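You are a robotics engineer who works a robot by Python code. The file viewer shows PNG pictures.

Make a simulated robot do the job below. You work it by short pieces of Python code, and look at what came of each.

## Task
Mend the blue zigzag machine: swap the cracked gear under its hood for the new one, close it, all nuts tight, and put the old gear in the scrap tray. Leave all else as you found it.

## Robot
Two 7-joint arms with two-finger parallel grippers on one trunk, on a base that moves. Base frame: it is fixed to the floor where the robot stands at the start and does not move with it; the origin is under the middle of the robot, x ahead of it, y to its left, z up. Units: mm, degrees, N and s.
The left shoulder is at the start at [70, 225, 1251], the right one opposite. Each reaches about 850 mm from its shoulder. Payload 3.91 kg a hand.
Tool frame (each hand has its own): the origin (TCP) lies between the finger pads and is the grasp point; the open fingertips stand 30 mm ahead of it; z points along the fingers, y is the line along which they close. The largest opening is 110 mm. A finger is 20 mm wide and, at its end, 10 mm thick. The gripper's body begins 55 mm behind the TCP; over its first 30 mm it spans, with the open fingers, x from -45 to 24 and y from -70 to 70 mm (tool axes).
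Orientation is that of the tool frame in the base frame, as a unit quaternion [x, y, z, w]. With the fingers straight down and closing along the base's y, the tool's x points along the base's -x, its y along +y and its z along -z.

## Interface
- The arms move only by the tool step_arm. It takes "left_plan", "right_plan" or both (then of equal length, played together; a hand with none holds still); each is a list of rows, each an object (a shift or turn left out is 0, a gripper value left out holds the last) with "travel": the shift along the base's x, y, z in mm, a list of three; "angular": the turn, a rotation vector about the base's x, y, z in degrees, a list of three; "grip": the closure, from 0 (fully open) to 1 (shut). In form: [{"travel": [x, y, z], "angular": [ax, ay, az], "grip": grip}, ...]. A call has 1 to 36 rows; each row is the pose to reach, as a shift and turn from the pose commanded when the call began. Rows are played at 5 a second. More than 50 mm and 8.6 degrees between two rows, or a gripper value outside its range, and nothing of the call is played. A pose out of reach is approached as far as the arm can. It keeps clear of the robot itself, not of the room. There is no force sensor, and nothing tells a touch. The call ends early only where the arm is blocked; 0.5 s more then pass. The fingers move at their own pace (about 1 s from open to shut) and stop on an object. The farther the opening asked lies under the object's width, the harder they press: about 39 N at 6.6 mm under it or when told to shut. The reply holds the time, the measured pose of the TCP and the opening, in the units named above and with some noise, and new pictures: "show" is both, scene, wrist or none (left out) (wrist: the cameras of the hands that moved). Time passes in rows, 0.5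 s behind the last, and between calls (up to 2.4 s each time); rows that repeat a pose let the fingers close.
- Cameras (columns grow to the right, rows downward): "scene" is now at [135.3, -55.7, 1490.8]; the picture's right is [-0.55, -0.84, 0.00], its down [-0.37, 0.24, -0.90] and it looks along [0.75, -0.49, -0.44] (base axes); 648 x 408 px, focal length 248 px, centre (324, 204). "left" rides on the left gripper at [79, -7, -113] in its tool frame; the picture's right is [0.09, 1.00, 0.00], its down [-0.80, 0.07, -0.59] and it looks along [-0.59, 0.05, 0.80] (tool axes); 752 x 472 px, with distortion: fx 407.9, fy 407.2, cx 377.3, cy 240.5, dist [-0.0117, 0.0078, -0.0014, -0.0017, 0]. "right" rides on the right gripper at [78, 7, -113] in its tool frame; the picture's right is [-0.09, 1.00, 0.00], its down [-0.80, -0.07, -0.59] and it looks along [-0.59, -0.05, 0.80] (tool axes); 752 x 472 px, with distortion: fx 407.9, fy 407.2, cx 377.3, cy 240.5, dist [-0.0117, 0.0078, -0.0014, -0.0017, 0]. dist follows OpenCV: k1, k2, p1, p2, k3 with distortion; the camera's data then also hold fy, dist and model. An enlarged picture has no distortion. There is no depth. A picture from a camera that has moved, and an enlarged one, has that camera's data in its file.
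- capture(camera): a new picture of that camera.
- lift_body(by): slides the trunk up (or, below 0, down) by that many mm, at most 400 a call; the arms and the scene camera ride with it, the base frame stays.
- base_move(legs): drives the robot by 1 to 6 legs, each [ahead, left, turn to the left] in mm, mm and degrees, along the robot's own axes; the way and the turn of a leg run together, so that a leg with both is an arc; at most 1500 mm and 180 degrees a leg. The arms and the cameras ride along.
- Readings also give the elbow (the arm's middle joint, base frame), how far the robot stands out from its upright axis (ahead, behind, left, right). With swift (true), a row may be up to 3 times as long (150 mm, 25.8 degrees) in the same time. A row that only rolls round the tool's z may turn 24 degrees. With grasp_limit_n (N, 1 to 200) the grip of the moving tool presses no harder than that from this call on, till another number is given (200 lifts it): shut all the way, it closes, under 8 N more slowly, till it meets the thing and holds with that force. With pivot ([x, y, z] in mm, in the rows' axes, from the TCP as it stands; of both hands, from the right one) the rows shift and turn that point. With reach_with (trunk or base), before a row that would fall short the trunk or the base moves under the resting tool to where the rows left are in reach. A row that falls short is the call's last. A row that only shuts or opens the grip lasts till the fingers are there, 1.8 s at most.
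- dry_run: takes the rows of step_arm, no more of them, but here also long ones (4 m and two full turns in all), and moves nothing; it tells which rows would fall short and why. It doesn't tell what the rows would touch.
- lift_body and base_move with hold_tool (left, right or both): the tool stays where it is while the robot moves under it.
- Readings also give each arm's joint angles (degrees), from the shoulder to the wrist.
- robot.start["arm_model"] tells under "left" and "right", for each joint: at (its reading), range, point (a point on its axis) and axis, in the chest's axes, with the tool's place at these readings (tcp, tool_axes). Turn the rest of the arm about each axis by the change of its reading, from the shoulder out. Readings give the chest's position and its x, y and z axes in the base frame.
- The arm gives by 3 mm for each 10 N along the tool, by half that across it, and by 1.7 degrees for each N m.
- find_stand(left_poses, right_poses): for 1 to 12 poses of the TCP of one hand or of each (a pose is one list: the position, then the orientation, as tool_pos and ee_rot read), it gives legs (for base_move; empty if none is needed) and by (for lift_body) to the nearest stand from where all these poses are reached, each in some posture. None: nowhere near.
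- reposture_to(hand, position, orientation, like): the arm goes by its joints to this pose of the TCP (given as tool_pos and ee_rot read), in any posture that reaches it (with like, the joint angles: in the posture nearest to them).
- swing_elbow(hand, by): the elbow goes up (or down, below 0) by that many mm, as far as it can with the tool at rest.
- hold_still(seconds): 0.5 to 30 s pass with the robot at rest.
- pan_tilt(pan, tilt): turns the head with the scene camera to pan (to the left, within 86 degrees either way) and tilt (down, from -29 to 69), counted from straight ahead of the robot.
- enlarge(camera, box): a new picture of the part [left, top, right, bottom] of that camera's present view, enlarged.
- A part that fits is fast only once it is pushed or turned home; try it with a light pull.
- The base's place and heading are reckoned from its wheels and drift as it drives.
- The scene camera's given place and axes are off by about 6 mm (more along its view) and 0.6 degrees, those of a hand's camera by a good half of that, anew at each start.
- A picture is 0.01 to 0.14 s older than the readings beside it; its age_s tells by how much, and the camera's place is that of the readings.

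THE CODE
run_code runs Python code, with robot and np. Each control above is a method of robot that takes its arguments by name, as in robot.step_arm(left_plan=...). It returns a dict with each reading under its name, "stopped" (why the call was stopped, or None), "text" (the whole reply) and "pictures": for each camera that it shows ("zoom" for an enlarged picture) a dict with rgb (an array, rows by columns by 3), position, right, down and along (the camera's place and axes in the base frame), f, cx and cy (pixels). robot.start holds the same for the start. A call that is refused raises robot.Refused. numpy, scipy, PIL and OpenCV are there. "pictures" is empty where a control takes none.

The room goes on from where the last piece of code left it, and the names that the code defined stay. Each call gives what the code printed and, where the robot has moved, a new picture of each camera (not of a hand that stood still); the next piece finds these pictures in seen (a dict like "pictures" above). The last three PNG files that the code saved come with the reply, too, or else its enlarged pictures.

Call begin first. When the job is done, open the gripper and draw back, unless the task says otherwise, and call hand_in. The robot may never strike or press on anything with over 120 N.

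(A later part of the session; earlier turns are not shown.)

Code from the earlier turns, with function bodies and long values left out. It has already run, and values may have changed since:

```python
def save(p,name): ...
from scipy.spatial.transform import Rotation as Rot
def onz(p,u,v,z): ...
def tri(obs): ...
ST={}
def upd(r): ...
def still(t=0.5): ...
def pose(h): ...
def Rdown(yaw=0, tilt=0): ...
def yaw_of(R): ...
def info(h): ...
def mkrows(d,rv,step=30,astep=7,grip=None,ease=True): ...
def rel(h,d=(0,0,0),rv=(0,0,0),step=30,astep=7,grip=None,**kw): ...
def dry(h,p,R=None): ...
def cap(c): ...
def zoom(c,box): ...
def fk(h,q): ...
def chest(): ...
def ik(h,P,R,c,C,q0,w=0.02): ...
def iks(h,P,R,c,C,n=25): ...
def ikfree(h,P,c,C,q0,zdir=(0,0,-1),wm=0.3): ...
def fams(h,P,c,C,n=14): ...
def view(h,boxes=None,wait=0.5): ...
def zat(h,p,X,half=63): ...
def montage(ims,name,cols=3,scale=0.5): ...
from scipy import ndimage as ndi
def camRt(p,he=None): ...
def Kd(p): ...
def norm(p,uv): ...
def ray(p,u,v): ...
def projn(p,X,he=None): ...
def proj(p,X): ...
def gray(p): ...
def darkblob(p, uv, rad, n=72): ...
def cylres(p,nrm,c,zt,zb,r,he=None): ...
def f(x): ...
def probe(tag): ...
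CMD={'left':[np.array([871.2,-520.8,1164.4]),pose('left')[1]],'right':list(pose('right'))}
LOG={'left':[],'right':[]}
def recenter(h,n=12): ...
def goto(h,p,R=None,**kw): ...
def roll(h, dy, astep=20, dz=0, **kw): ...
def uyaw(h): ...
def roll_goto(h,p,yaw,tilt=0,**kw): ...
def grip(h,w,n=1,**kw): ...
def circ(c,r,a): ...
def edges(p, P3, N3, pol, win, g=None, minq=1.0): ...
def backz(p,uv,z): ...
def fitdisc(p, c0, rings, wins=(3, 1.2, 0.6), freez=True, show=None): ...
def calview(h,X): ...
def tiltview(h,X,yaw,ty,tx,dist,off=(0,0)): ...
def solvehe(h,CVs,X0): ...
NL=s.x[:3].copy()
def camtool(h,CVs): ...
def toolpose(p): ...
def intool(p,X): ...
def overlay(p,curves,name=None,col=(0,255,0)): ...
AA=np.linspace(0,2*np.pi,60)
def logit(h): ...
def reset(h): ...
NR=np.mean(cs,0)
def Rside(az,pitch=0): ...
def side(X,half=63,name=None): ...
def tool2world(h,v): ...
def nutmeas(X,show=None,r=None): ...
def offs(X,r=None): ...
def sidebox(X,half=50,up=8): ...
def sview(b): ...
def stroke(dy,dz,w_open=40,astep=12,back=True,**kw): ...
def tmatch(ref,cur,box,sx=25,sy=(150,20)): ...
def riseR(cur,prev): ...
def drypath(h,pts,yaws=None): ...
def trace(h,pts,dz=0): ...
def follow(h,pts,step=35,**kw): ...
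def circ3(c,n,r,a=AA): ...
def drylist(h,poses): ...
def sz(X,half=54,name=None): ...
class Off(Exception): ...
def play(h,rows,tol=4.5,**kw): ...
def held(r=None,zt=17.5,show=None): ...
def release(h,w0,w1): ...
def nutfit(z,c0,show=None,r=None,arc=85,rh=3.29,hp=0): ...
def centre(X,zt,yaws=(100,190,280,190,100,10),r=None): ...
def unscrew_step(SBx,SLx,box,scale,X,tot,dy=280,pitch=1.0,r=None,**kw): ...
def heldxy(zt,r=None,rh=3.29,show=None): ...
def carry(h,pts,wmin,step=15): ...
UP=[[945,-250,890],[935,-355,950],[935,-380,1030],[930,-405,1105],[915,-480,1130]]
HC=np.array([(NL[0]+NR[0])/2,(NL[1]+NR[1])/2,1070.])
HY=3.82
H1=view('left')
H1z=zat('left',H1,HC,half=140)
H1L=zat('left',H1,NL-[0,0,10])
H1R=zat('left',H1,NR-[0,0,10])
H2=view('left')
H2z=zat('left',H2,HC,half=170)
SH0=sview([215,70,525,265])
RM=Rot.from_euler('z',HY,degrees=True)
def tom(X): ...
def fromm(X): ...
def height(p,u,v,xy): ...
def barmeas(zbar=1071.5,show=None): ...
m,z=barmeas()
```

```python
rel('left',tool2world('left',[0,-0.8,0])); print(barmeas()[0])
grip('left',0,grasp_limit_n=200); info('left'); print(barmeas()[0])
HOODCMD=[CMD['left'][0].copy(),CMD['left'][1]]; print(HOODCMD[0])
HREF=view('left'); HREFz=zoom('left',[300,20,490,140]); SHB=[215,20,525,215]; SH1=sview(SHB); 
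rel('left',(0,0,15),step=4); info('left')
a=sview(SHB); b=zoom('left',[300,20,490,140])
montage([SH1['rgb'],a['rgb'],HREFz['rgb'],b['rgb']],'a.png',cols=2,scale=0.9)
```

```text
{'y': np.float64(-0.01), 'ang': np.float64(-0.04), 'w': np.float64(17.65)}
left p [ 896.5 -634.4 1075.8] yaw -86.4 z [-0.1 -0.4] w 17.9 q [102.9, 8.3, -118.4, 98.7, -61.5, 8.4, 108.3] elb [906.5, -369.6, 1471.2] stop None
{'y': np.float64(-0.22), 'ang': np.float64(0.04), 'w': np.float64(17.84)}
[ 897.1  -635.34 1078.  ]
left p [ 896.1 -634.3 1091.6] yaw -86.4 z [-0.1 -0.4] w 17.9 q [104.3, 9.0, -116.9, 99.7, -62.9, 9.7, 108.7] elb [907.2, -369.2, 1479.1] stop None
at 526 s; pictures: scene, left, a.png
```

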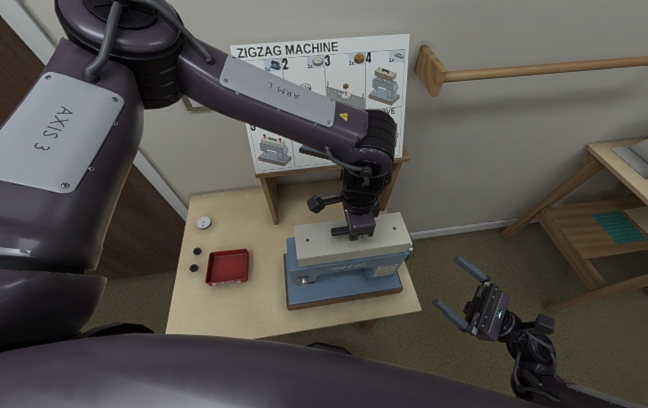

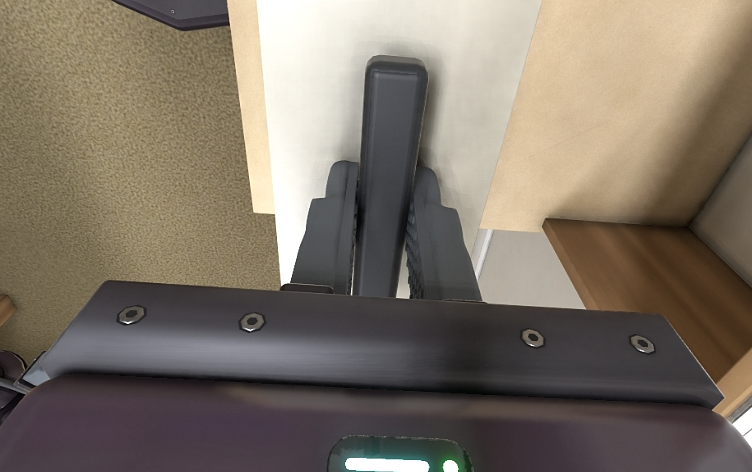

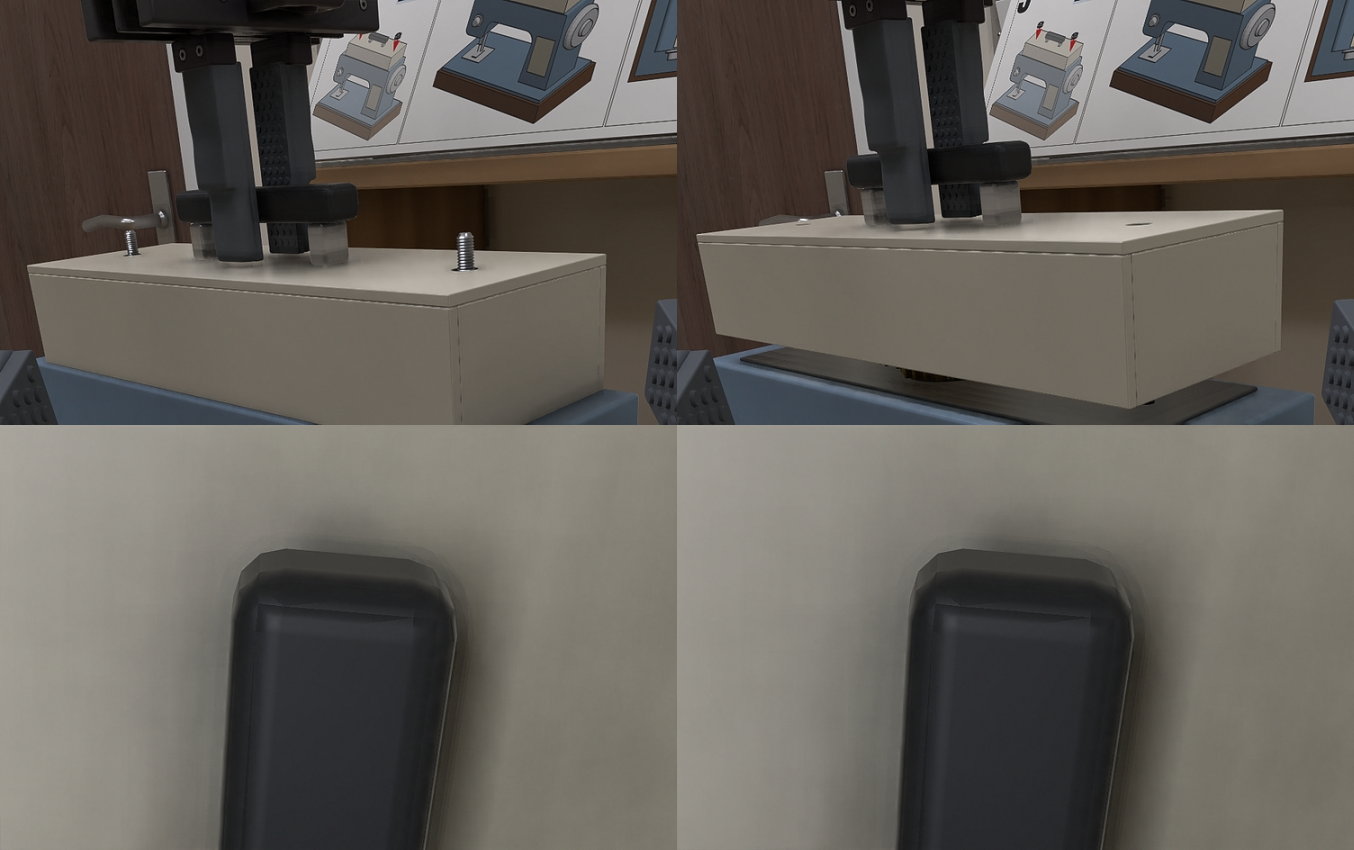

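```python
HR15=dict(right=a,left=view('left'),scene=sz(HC-[0,0,20],half=75))
rel('left',(0,0,35),step=6); HR50=dict(right=sview(SHB),left=view('left'))
rel('left',(0,0,32),step=8); info('left')
HP=[[915,-480,1160],[940,-300,1155],[940,-285,1050],[930,-280,905],[812,-255,900],[812,-255,845]]
print(drypath('left',HP)); trace('left',[CMD['left'][0]]+HP)
save(sview([215,70,525,265]),'a.png'); save(HR15['scene'],'b.png')
```

```text
left p [ 895.9 -634.5 1159.3] yaw -86.4 z [-0.1 -0.4] w 17.9 q [111.9, 11.4, -111.6, 103.0, -68.1, 16.9, 109.8] elb [897.2, -351.7, 1515.5] stop None
every row is in reach
[ 906.05 -557.67 1160.  ] e0.0 m21 [ 118.   23. -120.  113.  -63.   17.    0.] y0 167 [ 889. -292. 1538.]
[ 915. -480. 1160.] e0.0 m17 [ 120.   38. -122.  121.  -67.   13.    0.] y0 175 [ 874. -213. 1527.]
[ 927.5 -390.  1157.5] e0.0 m11 [ 123.   56. -127.  125.  -73.    9.    0.] y0 -170 [ 833. -130. 1501.]
[ 940 -300 1155] e0.1 m3 [ 126.   74. -129.  122.  -81.    5.    0.] y0 -151 [ 775.  -69. 1460.]
[ 940.  -292.5 1102.5] e0.1 m7 [ 107.   76. -119.  119.  -77.   -2.    0.] y0 -147 [ 777.  -67. 1431.]
[ 940 -285 1050] e0.0 m12 [  89.   76. -109.  115.  -72.   -9.    0.] y0 -143 [ 779.  -67. 1406.]
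[ 935.  -282.5  977.5] e0.0 m21 [ 66.  73. -97. 108. -63. -15.   0.] y0 -137 [ 784.  -74. 1369.]
[ 930 -280  905] e0.0 m28 [ 47.  67. -86.  98. -56. -19.   0.] y0 -129 [ 783.  -86. 1324.]
[ 871.  -267.5  902.5] e0.0 m33 [ 32.  74. -76. 107. -51. -25.   0.] y0 -127 [ 747.  -62. 1330.]
[ 812 -255  900] e0.0 m29 [ 11.  79. -63. 115. -44. -29.   0.] y0 -124 [ 715.  -45. 1344.]
[ 812.  -255.   872.5] e0.0 m34 [  9.  75. -63. 110. -41. -30.   0.] y0 -121 [ 714.  -51. 1323.]
[ 812 -255  845] e0.0 m40 [  7.  71. -62. 104. -39. -30.   0.] y0 -117 [ 712.  -58. 1303.]
at 530 s; pictures: scene, left, a.png, b.png
```

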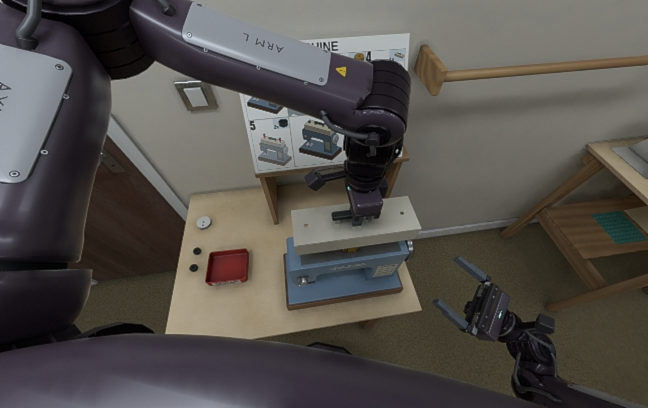

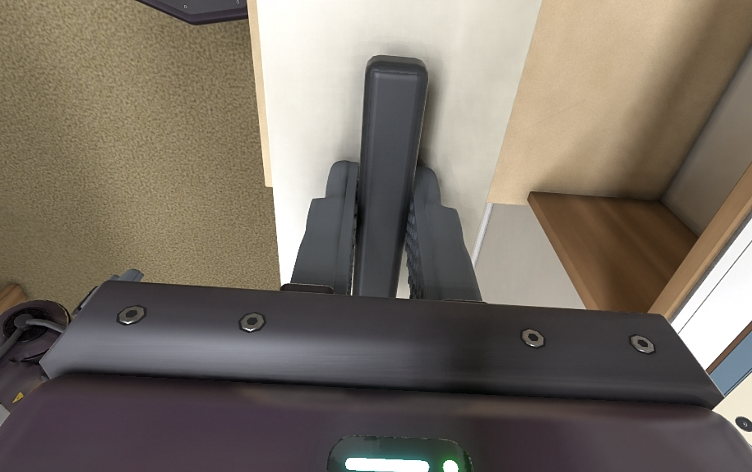

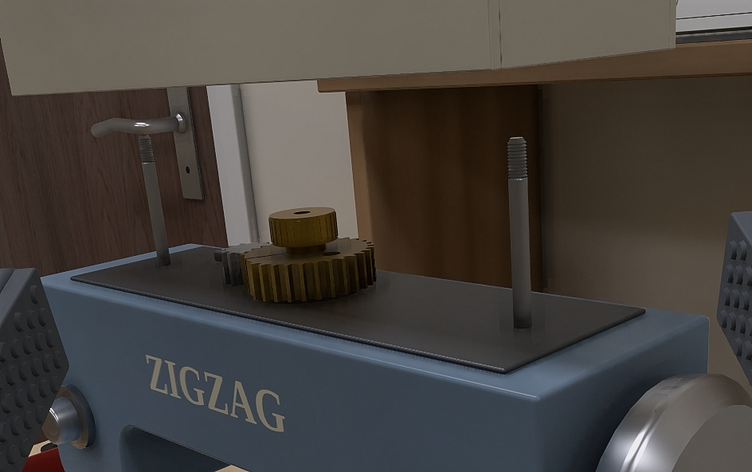

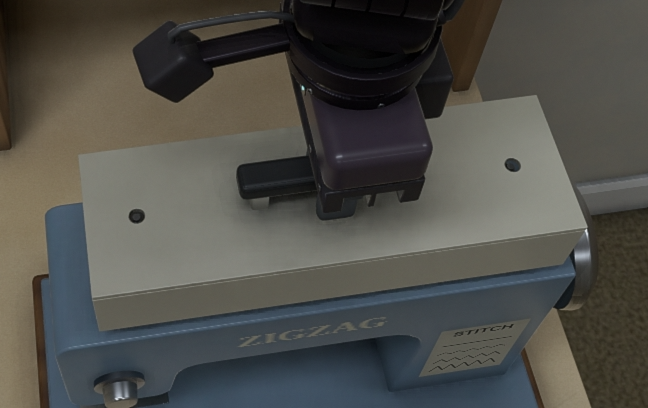

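```python
HP=[[915,-480,1160],[945,-360,1155],[950,-340,1105],[950,-295,1092],[940,-285,1000],[930,-280,905],[815,-258,900],[812,-256,860]]
print(drypath('left',HP))
carry('left',HP,15,step=18)
p=view('left'); print(toolpose(p)[1],CMD['left'][0],LOG['left'][-1]); print(toolpose(HREF)[1])
save(zoom('left',[300,20,490,140]),'a.png')
```

```text
every row is in reach
[ 915. -480. 1160.] 17.9 [117.5, 40.2, -119.5, 122.1, -69.3, 11.6, 97.7]
[ 945. -360. 1155.] 17.9 [123.8, 62.4, -128.5, 122.6, -74.9, 8.5, 75.1]
[ 950. -340. 1105.] 17.9 [114.9, 64.9, -129.2, 119.3, -70.2, 1.2, 70.0]
[ 950. -295. 1092.] 17.9 [114.0, 73.7, -129.2, 117.8, -72.3, -1.3, 60.6]
[ 940. -285. 1000.] 17.9 [95.4, 72.4, -125.4, 111.9, -60.6, -9.1, 55.4]
[ 930. -280.  905.] 17.9 [77.4, 66.0, -123.1, 101.4, -46.1, -12.8, 50.5]
[ 815. -258.  900.] 17.9 [70.2, 79.5, -126.8, 117.3, -37.6, -25.5, 45.0]
[ 812. -256.  860.] 17.9 [63.1, 74.0, -125.9, 110.7, -30.7, -24.8, 43.7]
[ 810.47 -256.59  859.37] [ 812. -256.  860.] [-0.8  -1.15  0.3  -0.49  0.15 -0.09]
[ 897.58 -636.27 1076.49]
at 544 s; pictures: scene, left, a.png
```

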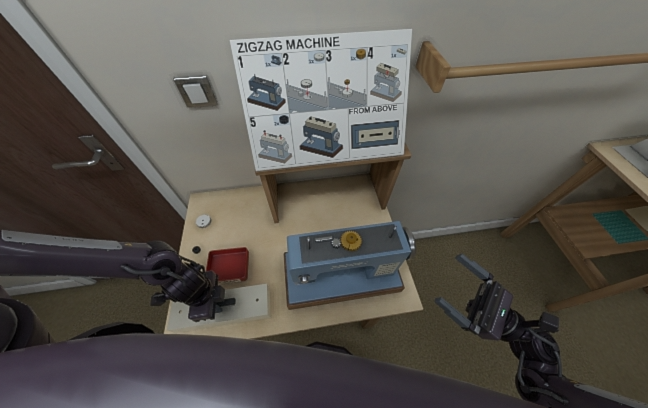

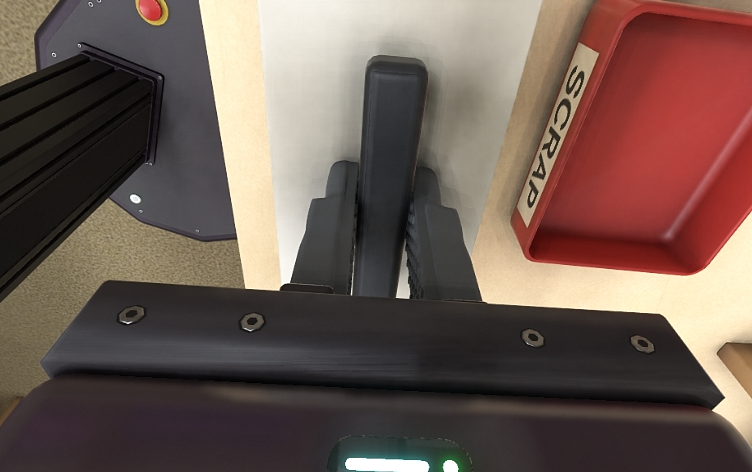

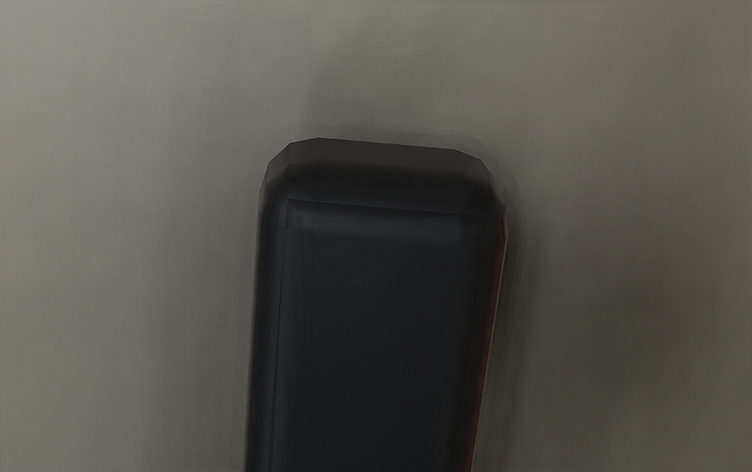

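```python
goto('left',[812,-256,848],step=5); goto('left',[812,-256,842.8],step=2); info('left')
HOODPK=[CMD['left'][0].copy(),CMD['left'][1]]; b1=zoom('left',[300,20,490,140])
release('left',16,42); b2=zoom('left',[300,20,490,140]); HPKREF=view('left')
rel('left',(0,0,60),step=15)
follow('left',[[930,-300,920]]+UP[1:],step=25)
GC=fromm([0,0,1030])
grip('left',70)
roll_goto('left',[GC[0],GC[1],1130],184); info('left')
p=view('left'); z=zat('left',p,GC,half=130); save(z,'a.png'); GV=[(p,z)]
montage([b1['rgb'],b2['rgb']],'b.png',cols=2,scale=0.5)
```

```text
left p [ 809.7 -254.6  841.6] yaw -86.4 z [-0.1 -0.5] w 17.9 q [60.7, 71.0, -126.0, 107.2, -28.0, -24.2, 43.6] elb [776.1, -73.9, 1337.8] stop None
left p [ 895.4 -634.5 1128.3] yaw -175.9 z [-0.2 -0.1] w 69.5 q [109.7, 10.2, -114.0, 101.9, -65.9, 14.9, 20.0] elb [901.1, -362.0, 1498.1] stop None
at 560 s; pictures: scene, left, a.png, b.png
```

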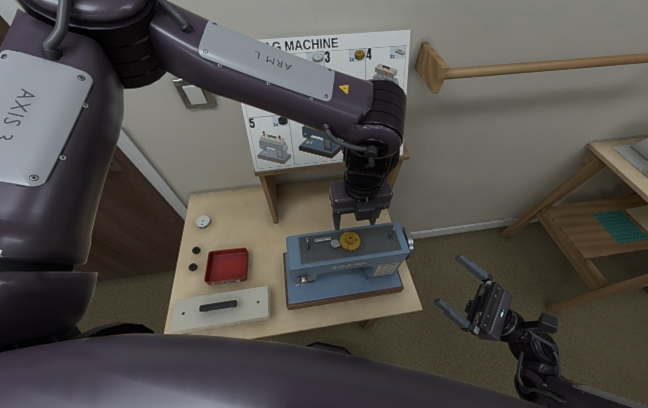

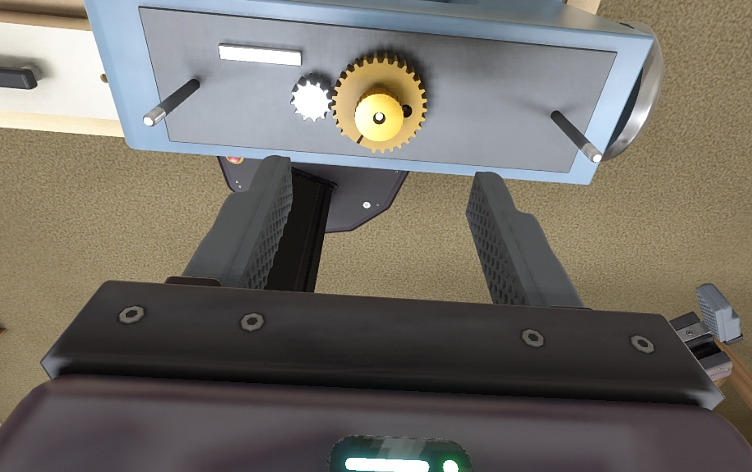

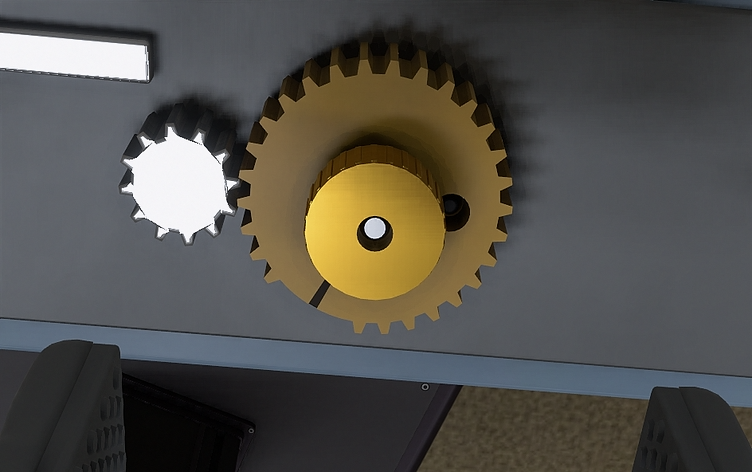

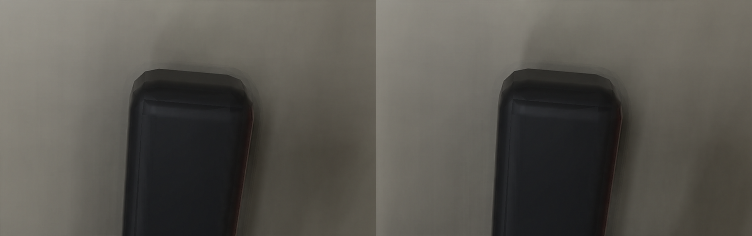

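```python
GV=[]
for yaw,dz in ((184,70),(274,70),(94,70),(15,70)):
    roll_goto('left',[GC[0],GC[1],1030+dz],yaw)
    p=view('left'); z=zat('left',p,GC-[0,0,12],half=120); GV.append((p,z))
montage([z['rgb'] for p,z in GV],'a.png',cols=2,scale=1)
SBG=sidebox(GC,half=55,up=-14); SG0=sview(SBG); save(SG0,'b.png')
```

```text
at 569 s; pictures: scene, left, a.png, b.png
```

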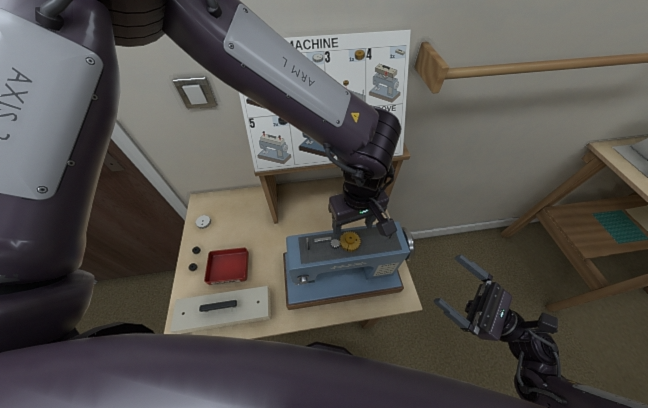

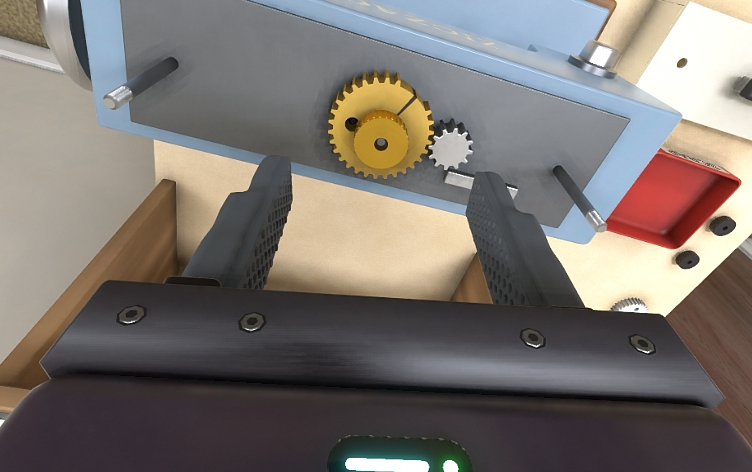

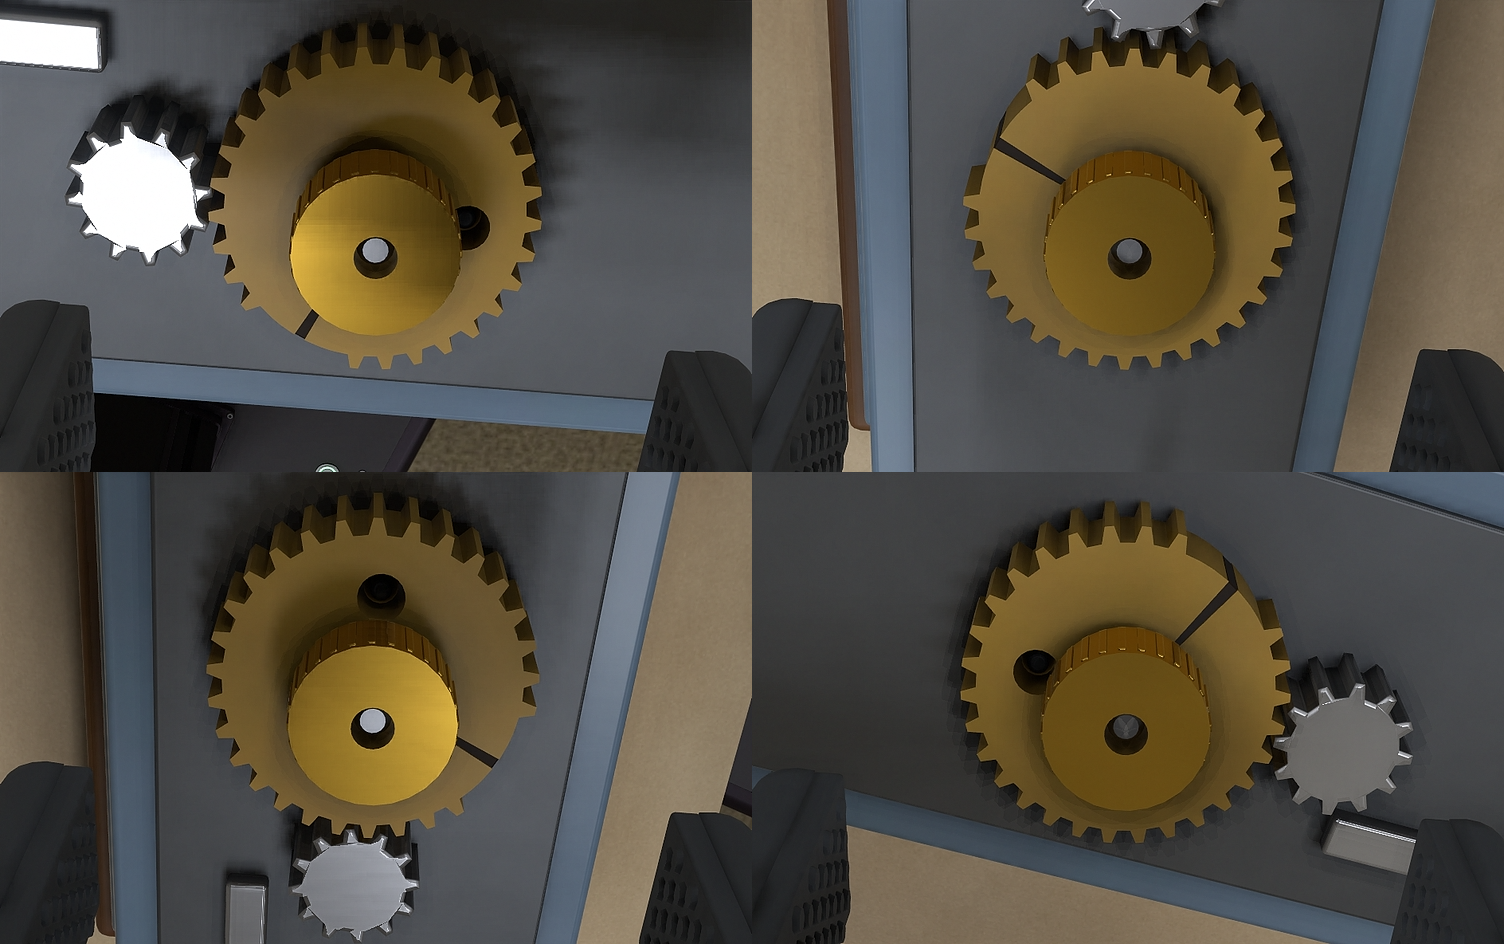

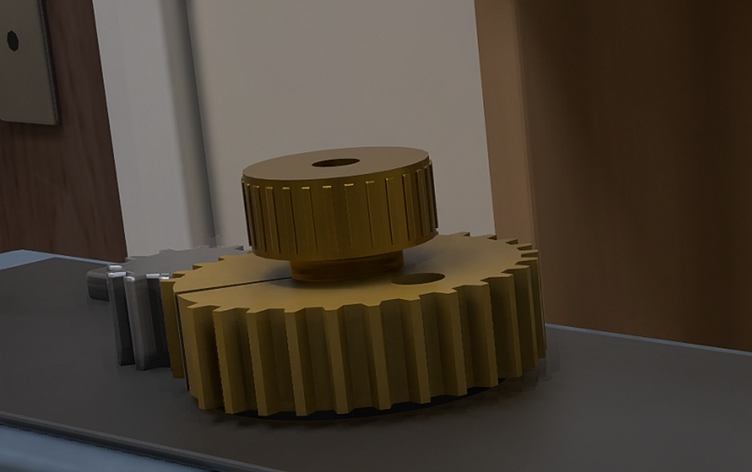

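```python
g0,g1,g2,g3=[z for p,z in GV]
print('nut hole',tri([(g0,375,258),(g1,1129-752,259),(g2,372,729-472),(g3,1126-752,734-472)]))
print('stud tip',tri([(g0,376,250),(g1,1129-752,251),(g2,372,720-472),(g3,1126-752,727-472)]))
ph,e=tri([(g0,465,228),(g2,381,596-472),(g3,1038-752,672-472)]); print('pin hole',ph,e,tom(ph))
pc,e=tri([(g0,138,194),(g2,355,889-472),(g3,1344-752,749-472)]); print('pinion',pc,e,tom(pc))
def brassfit(z,c0,show=None,r=13.,arc=85,rh=3.29):
    c,_=fitdisc(z,c0,[(rh,0,1,70)],wins=(2,1.5),freez=False)
    c,_=fitdisc(z,c,[(r,0,0,arc),(rh,0,1,70)],wins=(1.2,0.7),freez=False)
    return fitdisc(z,c,[(r,0,0,arc),(r,0,0,40,180),(rh,0,1,70)],wins=(0.7,0.5,0.4),show=show)
NB=tri([(g0,375,258),(g1,1129-752,259),(g2,372,729-472),(g3,1126-752,734-472)])[0]
sh=[]
for g in (g0,g1,g2,g3): print(brassfit(g,NB,sh))
ims=[overlay(g,[circ(np.r_[NB[:2],ph[2]],25,AA),circ(np.r_[NB[:2],ph[2]],27,AA),circ(ph,4,AA[::2])]) for g in (g0,g2)]
montage(sh[:2]+ims,'a.png',cols=2,scale=0.9)
for n,(u,v,xy) in dict(nuttop=(336,162,NB[:2]),geartop=(347,268,NB[:2])).items(): print(n,height(SG0,u,v,xy))
d=(SG0['position'][:2]-NB[:2]); d/=np.linalg.norm(d)
for n,(u,v,rr_) in dict(nuttop=(340,178,13),headbot=(345,258,13),collarbot=(347,281,7.8),geartop=(345,305,27),gearbot=(355,412,27),discbot=(355,421,22)).items(): print(n,height(SG0,u,v,NB[:2]+d*rr_))
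```

```text
nut hole (array([ 898.28, -635.35, 1026.98]), [0.26, 0.14, 0.29, 0.16])
stud tip (array([ 898.33, -635.41, 1023.92]), [0.23, 0.21, 0.35, 0.28])
pin hole [ 899.24 -650.41 1011.46] [0.43, 0.54, 0.29] [   0.33  -15.18 1011.46]
pinion [ 895.69 -596.4  1009.11] [0.01, 0.16, 0.17] [   0.39   38.95 1009.11]
(array([ 898.35, -635.2 , 1027.68]), np.float64(0.039204127655545706))
(array([ 898.17, -635.26, 1026.96]), np.float64(0.036785472408615405))
(array([ 898.42, -635.62, 1026.82]), np.float64(0.03984878972411798))
(array([ 898.13, -635.51, 1028.  ]), np.float64(0.04101074814027994))
nuttop 1026.6725132153117
geartop 1011.8823050938474
nuttop 1026.4169823818586
headbot 1015.6630112939907
collarbot 1011.5387633476516
geartop 1012.0602245064163
gearbot 997.6744471613175
discbot 995.2540892675495
at 569 s; pictures: a.png
```

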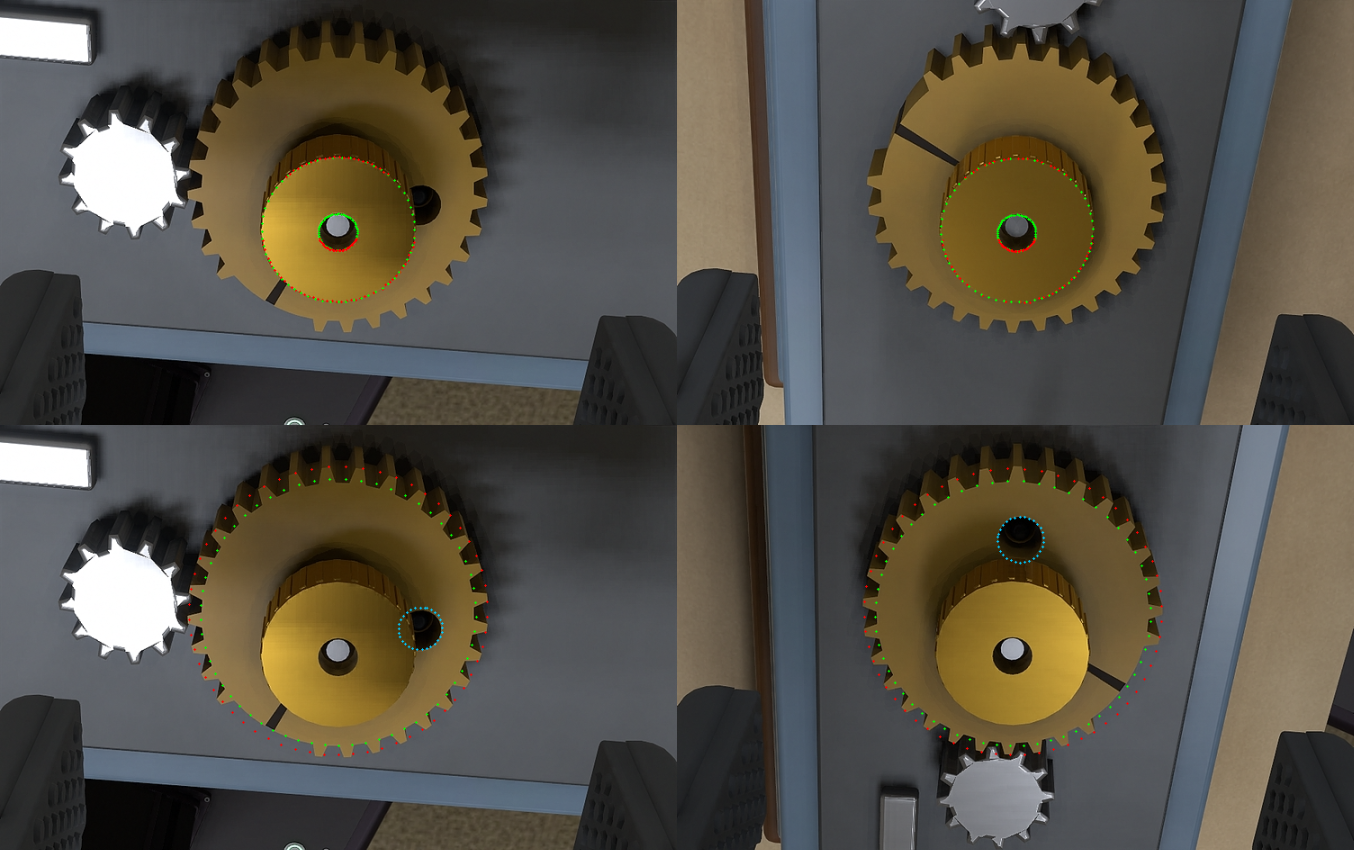

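```python
NB=np.array([898.3,-635.4,1027.2]); GTOP=1011.5; PINH=ph.copy()
FIT={'black':nutfit,'brass':brassfit}; KIND='brass'
def nutmeas(X,show=None,r=None):
    p=view('left'); z=zat('left',p,X,half=70); c,e=FIT[KIND](z,X,show=show); return c,intool(z,c),e,z
grip('left',42)
goto('left',NB+[0,0,35],Rdown(10))
t,w,e,c=offs(NB); print(t,w,e,c)
rel('left',w+[0,0,17.5],step=8)
NB2=centre(NB,17.2,yaws=(100,190,280,190,100,10))
AXB=CMD['left'][0].copy(); print(AXB)
SB_=[sview(SBG)]; box=np.array([290,150,385,182]); tot=0
for k in range(2):
    box,tot,d=unscrew_step(SBG,SB_,box,7.3,NB,tot,grasp_limit_n=200)
    if d<0.4: break
montage([s['rgb'] for s in SB_[-4:]],'a.png',cols=2,scale=0.8)
```

```text
[-0.1   1.22 32.76] [ -0.12   1.22 -32.76] 0.04982448087703695 [ 898.12 -634.77 1029.92]
100 [ 0.58 -0.01 17.7 ] [  0.11  -0.57 -17.7 ] [ 897.93 -635.21 1027.54] 0.049
190 [ 3.97  0.24 15.72] [  3.95   0.45 -15.72] [ 901.15 -633.68 1030.59] 0.108
280 [ 0.03  0.13 16.52] [  0.12   0.05 -16.52] [ 896.17 -634.08 1027.7 ] 0.037
190 [ 2.63  0.31 16.86] [  2.64   0.15 -16.86] [ 898.97 -633.83 1028.  ] 0.101
100 [ 0.44 -0.33 17.95] [  0.4   -0.37 -17.95] [ 898.15 -635.52 1028.42] 0.051
10 [-0.12 -1.74 17.72] [  0.42  -1.69 -17.72] [ 898.6  -635.75 1027.2 ] 0.052
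median [   0.51    0.06   17.28    0.41   -0.16  -17.28  898.37 -634.65 1027.85]
[ 898.59 -634.34 1046.86]
stroke 280 w 24.6 24.6 yaw cmd -70.0 meas -70.0 q7 118.1 None
d 0.80 tot 0.80 side 0.17 q 0.99 [-0.04 -1.03 17.74] [  0.22  -1.01 -17.74] [ 898.12 -635.06 1029.34] 0.051
stroke 280 w 24.3 24.2 yaw cmd -70.0 meas -69.6 q7 117.6 None
d 0.43 tot 1.23 side -0.36 q 0.98 [-0.08 -0.54 18.03] [  0.17  -0.52 -18.03] [ 898.96 -635.54 1030.25] 0.05
at 609 s; pictures: scene, left, a.png
```

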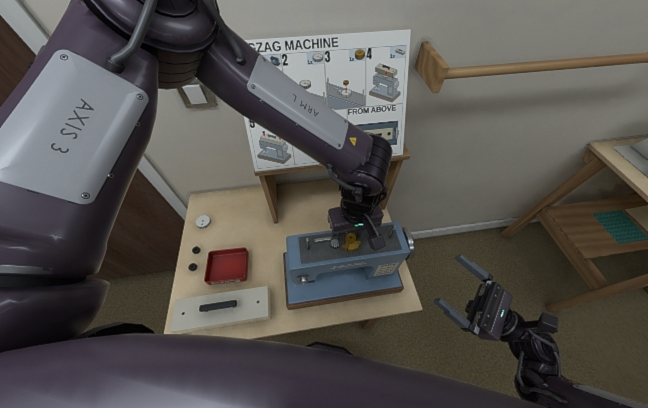

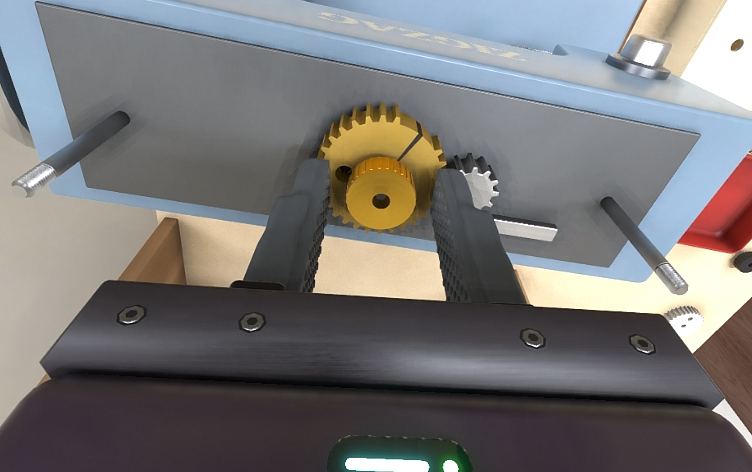

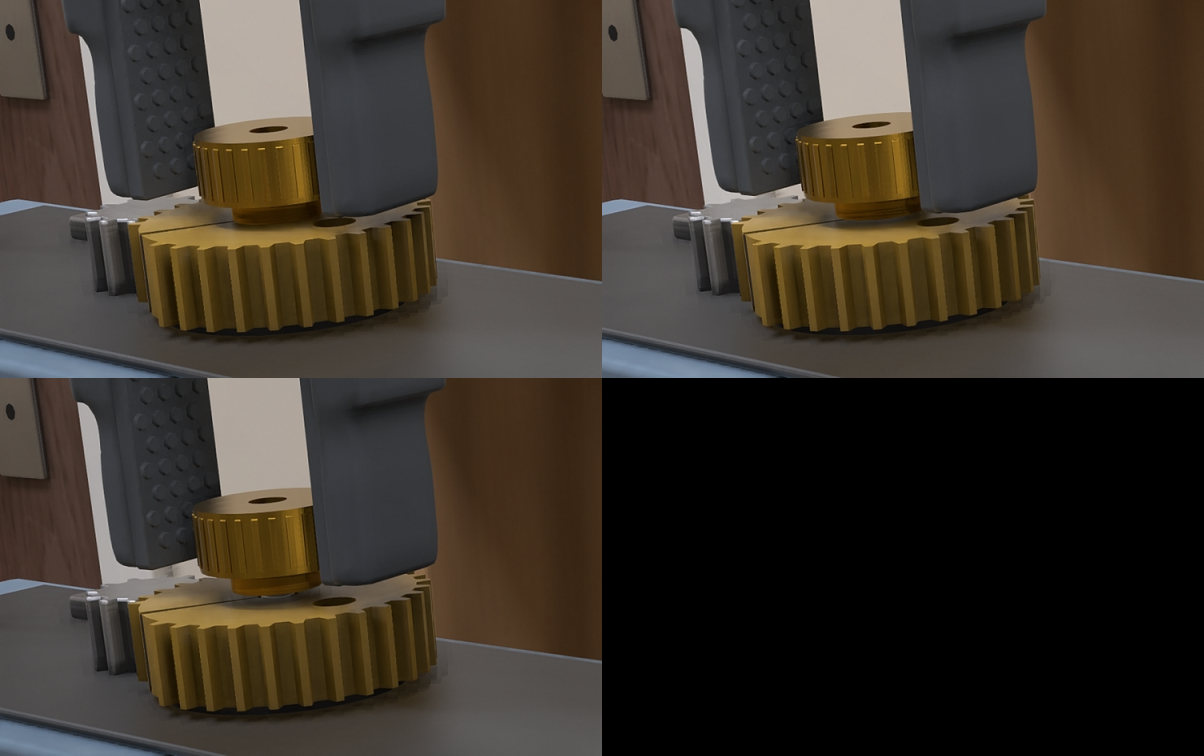

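```python
rel('left',(0,-0.4,0))
for k in range(4):
    box,tot,d=unscrew_step(SBG,SB_,box,7.3,NB,tot)
montage([s['rgb'] for s in SB_[-4:]],'a.png',cols=2,scale=0.8)
```

```text
stroke 280 w 23.1 23.0 yaw cmd -70.0 meas -69.9 q7 117.9 None
d 1.22 tot 2.45 side 0.09 q 0.98 [-0.05  0.12 17.23] [  0.03   0.13 -17.23] [ 897.91 -635.16 1030.57] 0.052
stroke 280 w 24.0 23.1 yaw cmd -70.0 meas -70.0 q7 117.7 None
d 0.51 tot 2.96 side -0.05 q 0.97 [-0.3  -0.57 18.23] [  0.4   -0.51 -18.23] [ 897.76 -634.84 1030.52] 0.049
stroke 280 w 24.2 24.0 yaw cmd -70.0 meas -69.8 q7 119.0 None
d 0.84 tot 3.80 side -0.14 q 0.99 [ 0.1  -0.56 18.57] [ -0.    -0.57 -18.57] [ 898.36 -635.7  1032.03] 0.052
stroke 280 w 25.1 25.1 yaw cmd -70.0 meas -70.2 q7 118.5 None
d 0.15 tot 3.95 side -0.22 q 0.98 [ 0.29 -0.38 18.7 ] [ -0.22  -0.43 -18.7 ] [ 898.18 -636.51 1031.07] 0.051
at 655 s; pictures: scene, left, a.png
```

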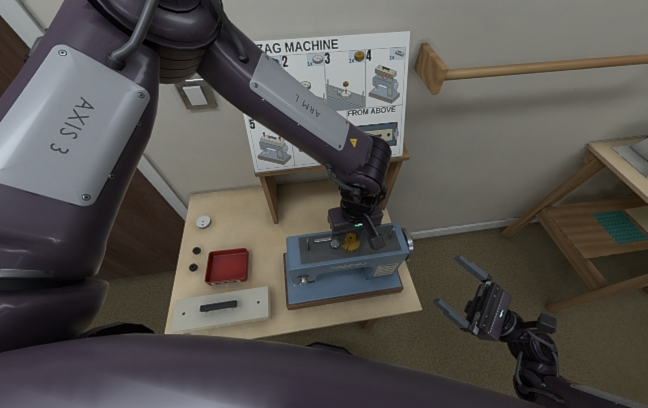

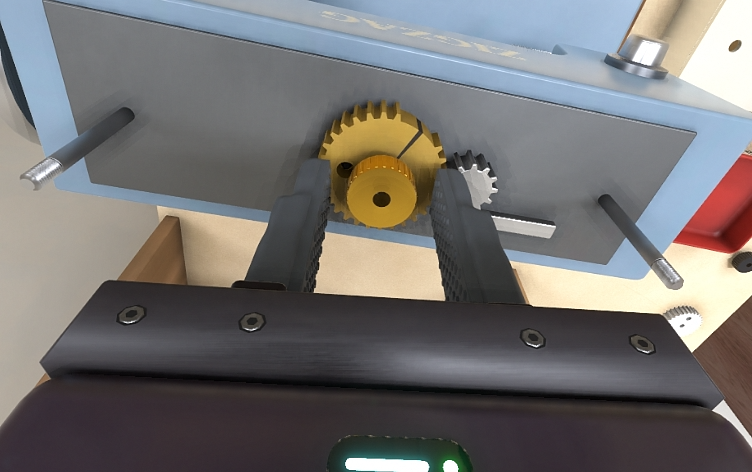

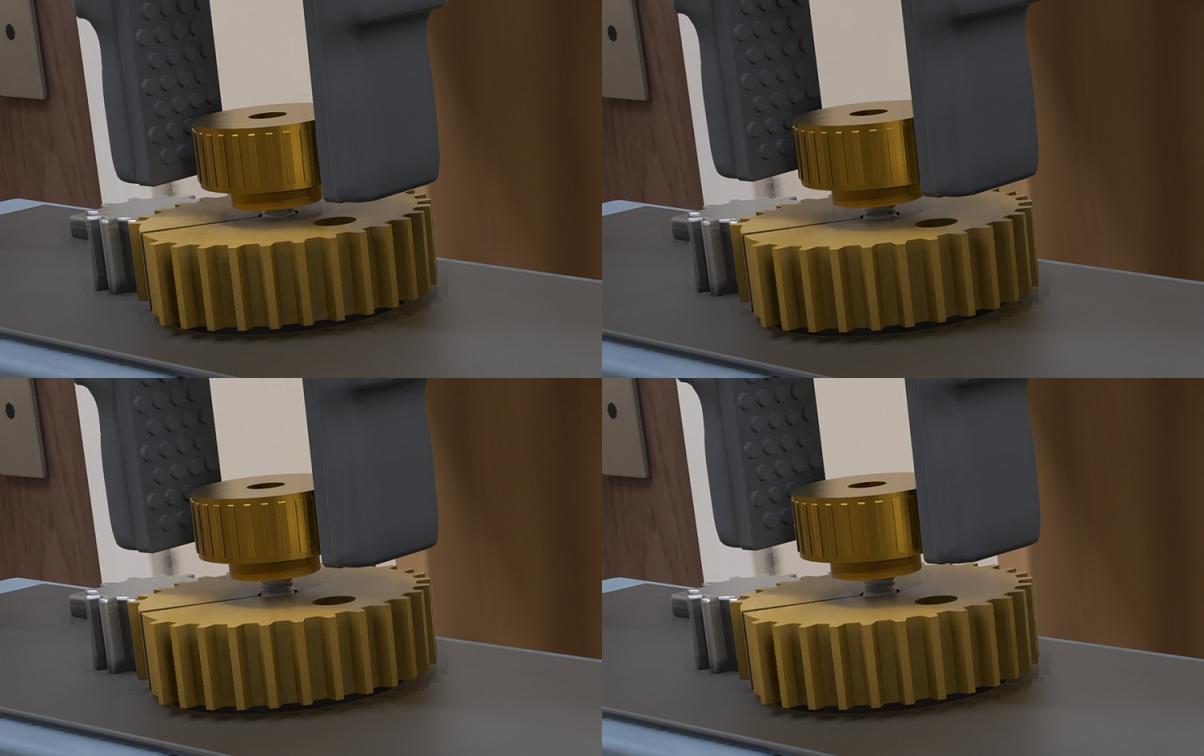

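```python
rel('left',(0,-0.3,-3.2))
t,w,e,c=offs(NB+[0,0,4]); print(t); ZH=t[2]
grip('left',0,grasp_limit_n=15); print(ST['left_width'])
roll('left',40,astep=10,dz=0.5)
rel('left',(0,0,3),step=1.5); a=sview(SBG)
aa,q=tmatch(SB_[-1],a,tuple(box),sy=(50,20)); print(aa/7.3,q)
save(a,'a.png')
assert -aa[1]/7.3>2
rel('left',(0,0,12),step=3); rel('left',(0,0,45),step=12)
roll('left',255-uyaw('left'),astep=15)
carry('left',[[905,-560,1112],[915,-460,1108],[935,-405,1100],[945,-370,1030],[960,-360,950],[975,-368,830]],20)
```

```text
[ 0.22  0.01 15.87]
24.9
[ 0.01 -2.87] 0.9765229
[ 905. -560. 1112.] 24.9 [104.4, 25.4, -112.1, 111.4, -70.4, 6.3, 84.5]
[ 915. -460. 1108.] 24.9 [107.2, 44.7, -117.4, 121.2, -70.6, 2.7, 74.0]
[ 935. -405. 1100.] 24.9 [109.0, 54.4, -121.7, 120.4, -70.4, 1.5, 63.2]
[ 945. -370. 1030.] 24.9 [97.6, 58.1, -123.3, 113.2, -63.4, -6.4, 52.3]
[ 960. -360.  950.] 24.9 [86.1, 53.9, -123.3, 101.6, -54.2, -9.1, 45.4]
[ 975. -368.  830.] 24.9 [67.6, 40.9, -121.0, 77.8, -41.8, -7.7, 38.3]
at 677 s; pictures: scene, left, a.png
```

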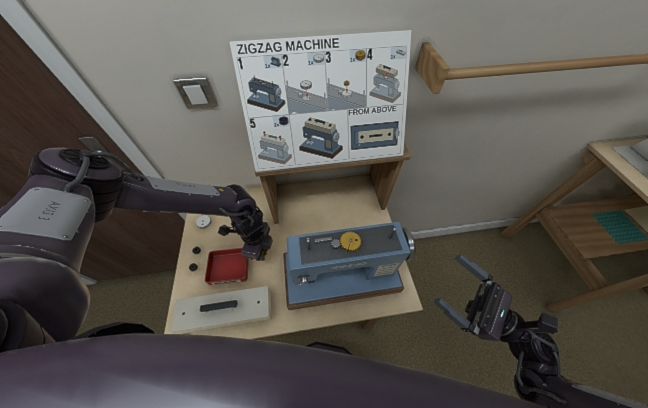

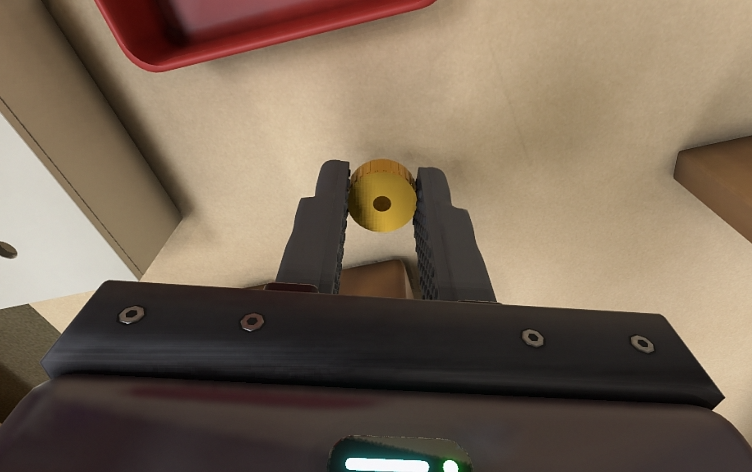

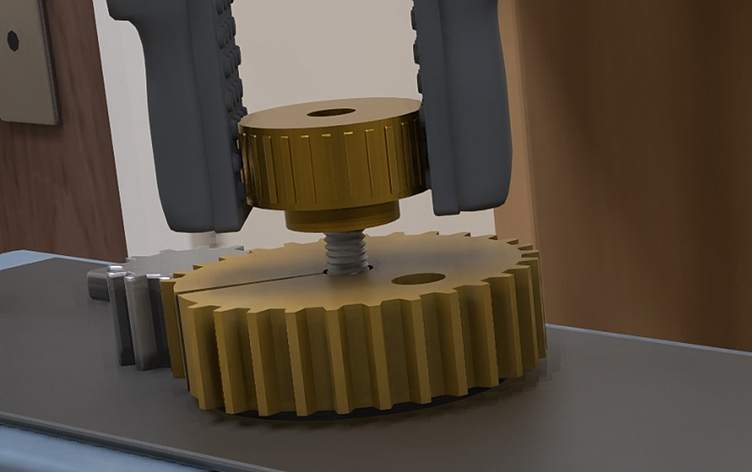

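```python
goto('left',[975,-368,800],step=12); p=view('left'); dz=toolpose(p)[1]-CMD['left'][0]; print(dz,LOG['left'][-1])
goto('left',[975,-368,759.7+15.5+ZH+0.3-np.clip((dz[2]+LOG['left'][-1][2])/2,-1.5,1.5)],step=3); info('left')
release('left',24,42)
rel('left',(0,0,25),step=10)
t,w,e,c=offs([975,-368,775.3]); print(t,w,e,c); PK3=c.copy()
UPB=[[960,-360,950],[945,-370,1030],[935,-405,1105],[915,-480,1125],[898,-635,1110]]
follow('left',UPB,step=25)
grip('left',72)
roll_goto('left',[NB[0],NB[1],GTOP+55],90+HY); info('left')
p=view('left'); z=zat('left',p,[NB[0],NB[1],GTOP],half=130); save(z,'a.png'); GO1=(p,z)
```

```text
[ 0.59 -0.15 -1.08] [ 0.1  -1.35 -1.2  -0.21  0.27 -0.11]
left p [ 974.6 -366.5  790.7] yaw -105.1 z [-0.2 -0.1] w 24.9 q [62.5, 36.6, -120.9, 69.4, -38.3, -5.9, 36.4] elb [868.5, -217.0, 1280.3] stop None
[ 0.34 -0.39 41.4 ] [ -0.29   0.43 -41.4 ] 0.02965445126702093 [ 974.05 -368.47  775.79]
left p [ 898.  -633.1 1065.2] yaw 93.7 z [-0.3  0.6] w 72.0 q [113.6, 0.1, -132.1, 99.9, -45.7, 17.2, -63.6] elb [881.9, -409.1, 1512.4] stop None
at 693 s; pictures: scene, left, a.png
```

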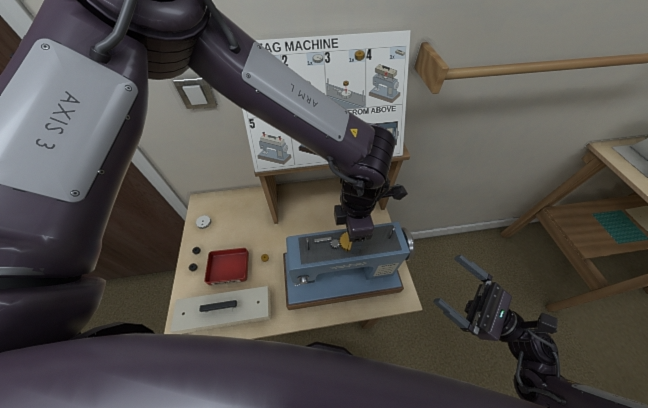

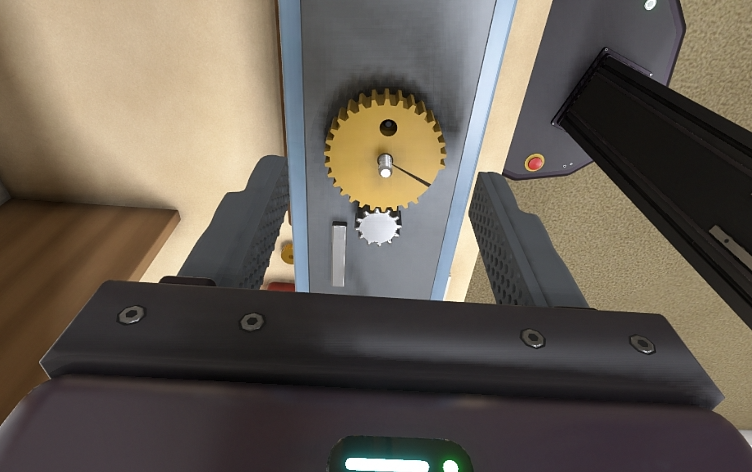

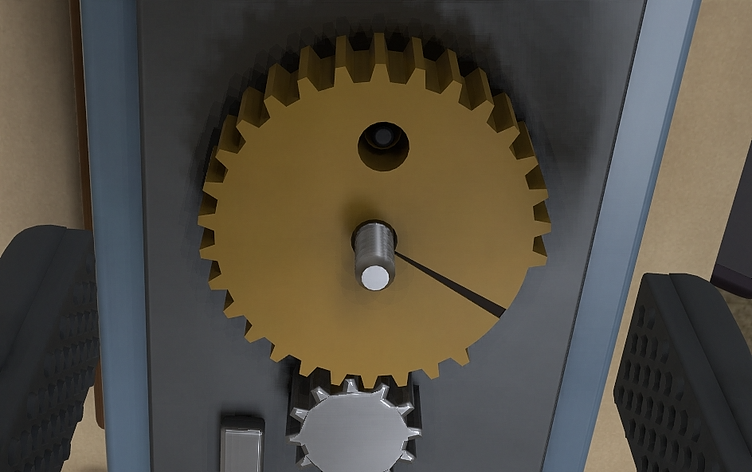

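```python
ST_TIP=np.array([898.3,-635.4,1024.0])
def tipfit(z,c0,show=None,r=2.0):
    return fitdisc(z,c0,[(r,0,0,180)],wins=(1.2,0.8,0.5),freez=False,show=show)
def findtip(z,X):
    # brightest round patch near the expected place
    u,v=proj(z,X); s=np.linalg.norm(proj(z,X+z['right']*2.0)-[u,v]); g=gray(z); 
    k=ndi.gaussian_filter(g,s*0.5)-ndi.gaussian_filter(g,s*1.3); yy,xx=np.mgrid[:g.shape[0],:g.shape[1]]
    k[np.hypot(xx-u,yy-v)>s*2.2]=-1e3; j,i=np.unravel_index(k.argmax(),k.shape); return onz(z,i,j,X[2])
sh=[]
c,e=tipfit(GO1[1],findtip(GO1[1],ST_TIP),sh); print(c,intool(GO1[1],c),e)
goto('left',[NB[0],NB[1],1029],step=8)
p=view('left'); z=zat('left',p,[NB[0],NB[1],GTOP],half=130); c,e=tipfit(z,findtip(z,ST_TIP),sh); t=intool(z,c); print(c,t,e)
montage(sh,'a.png',cols=2,scale=1); save(sview(SBG),'b.png')
```

```text
[ 898.45 -634.7  1024.  ] [-0.17  1.41 41.55] 0.00937724197098766
[ 900.6  -640.39 1024.  ] [ 4.4  -0.5   4.04] 0.1816932372790423
at 695 s; pictures: scene, left, a.png, b.png
```

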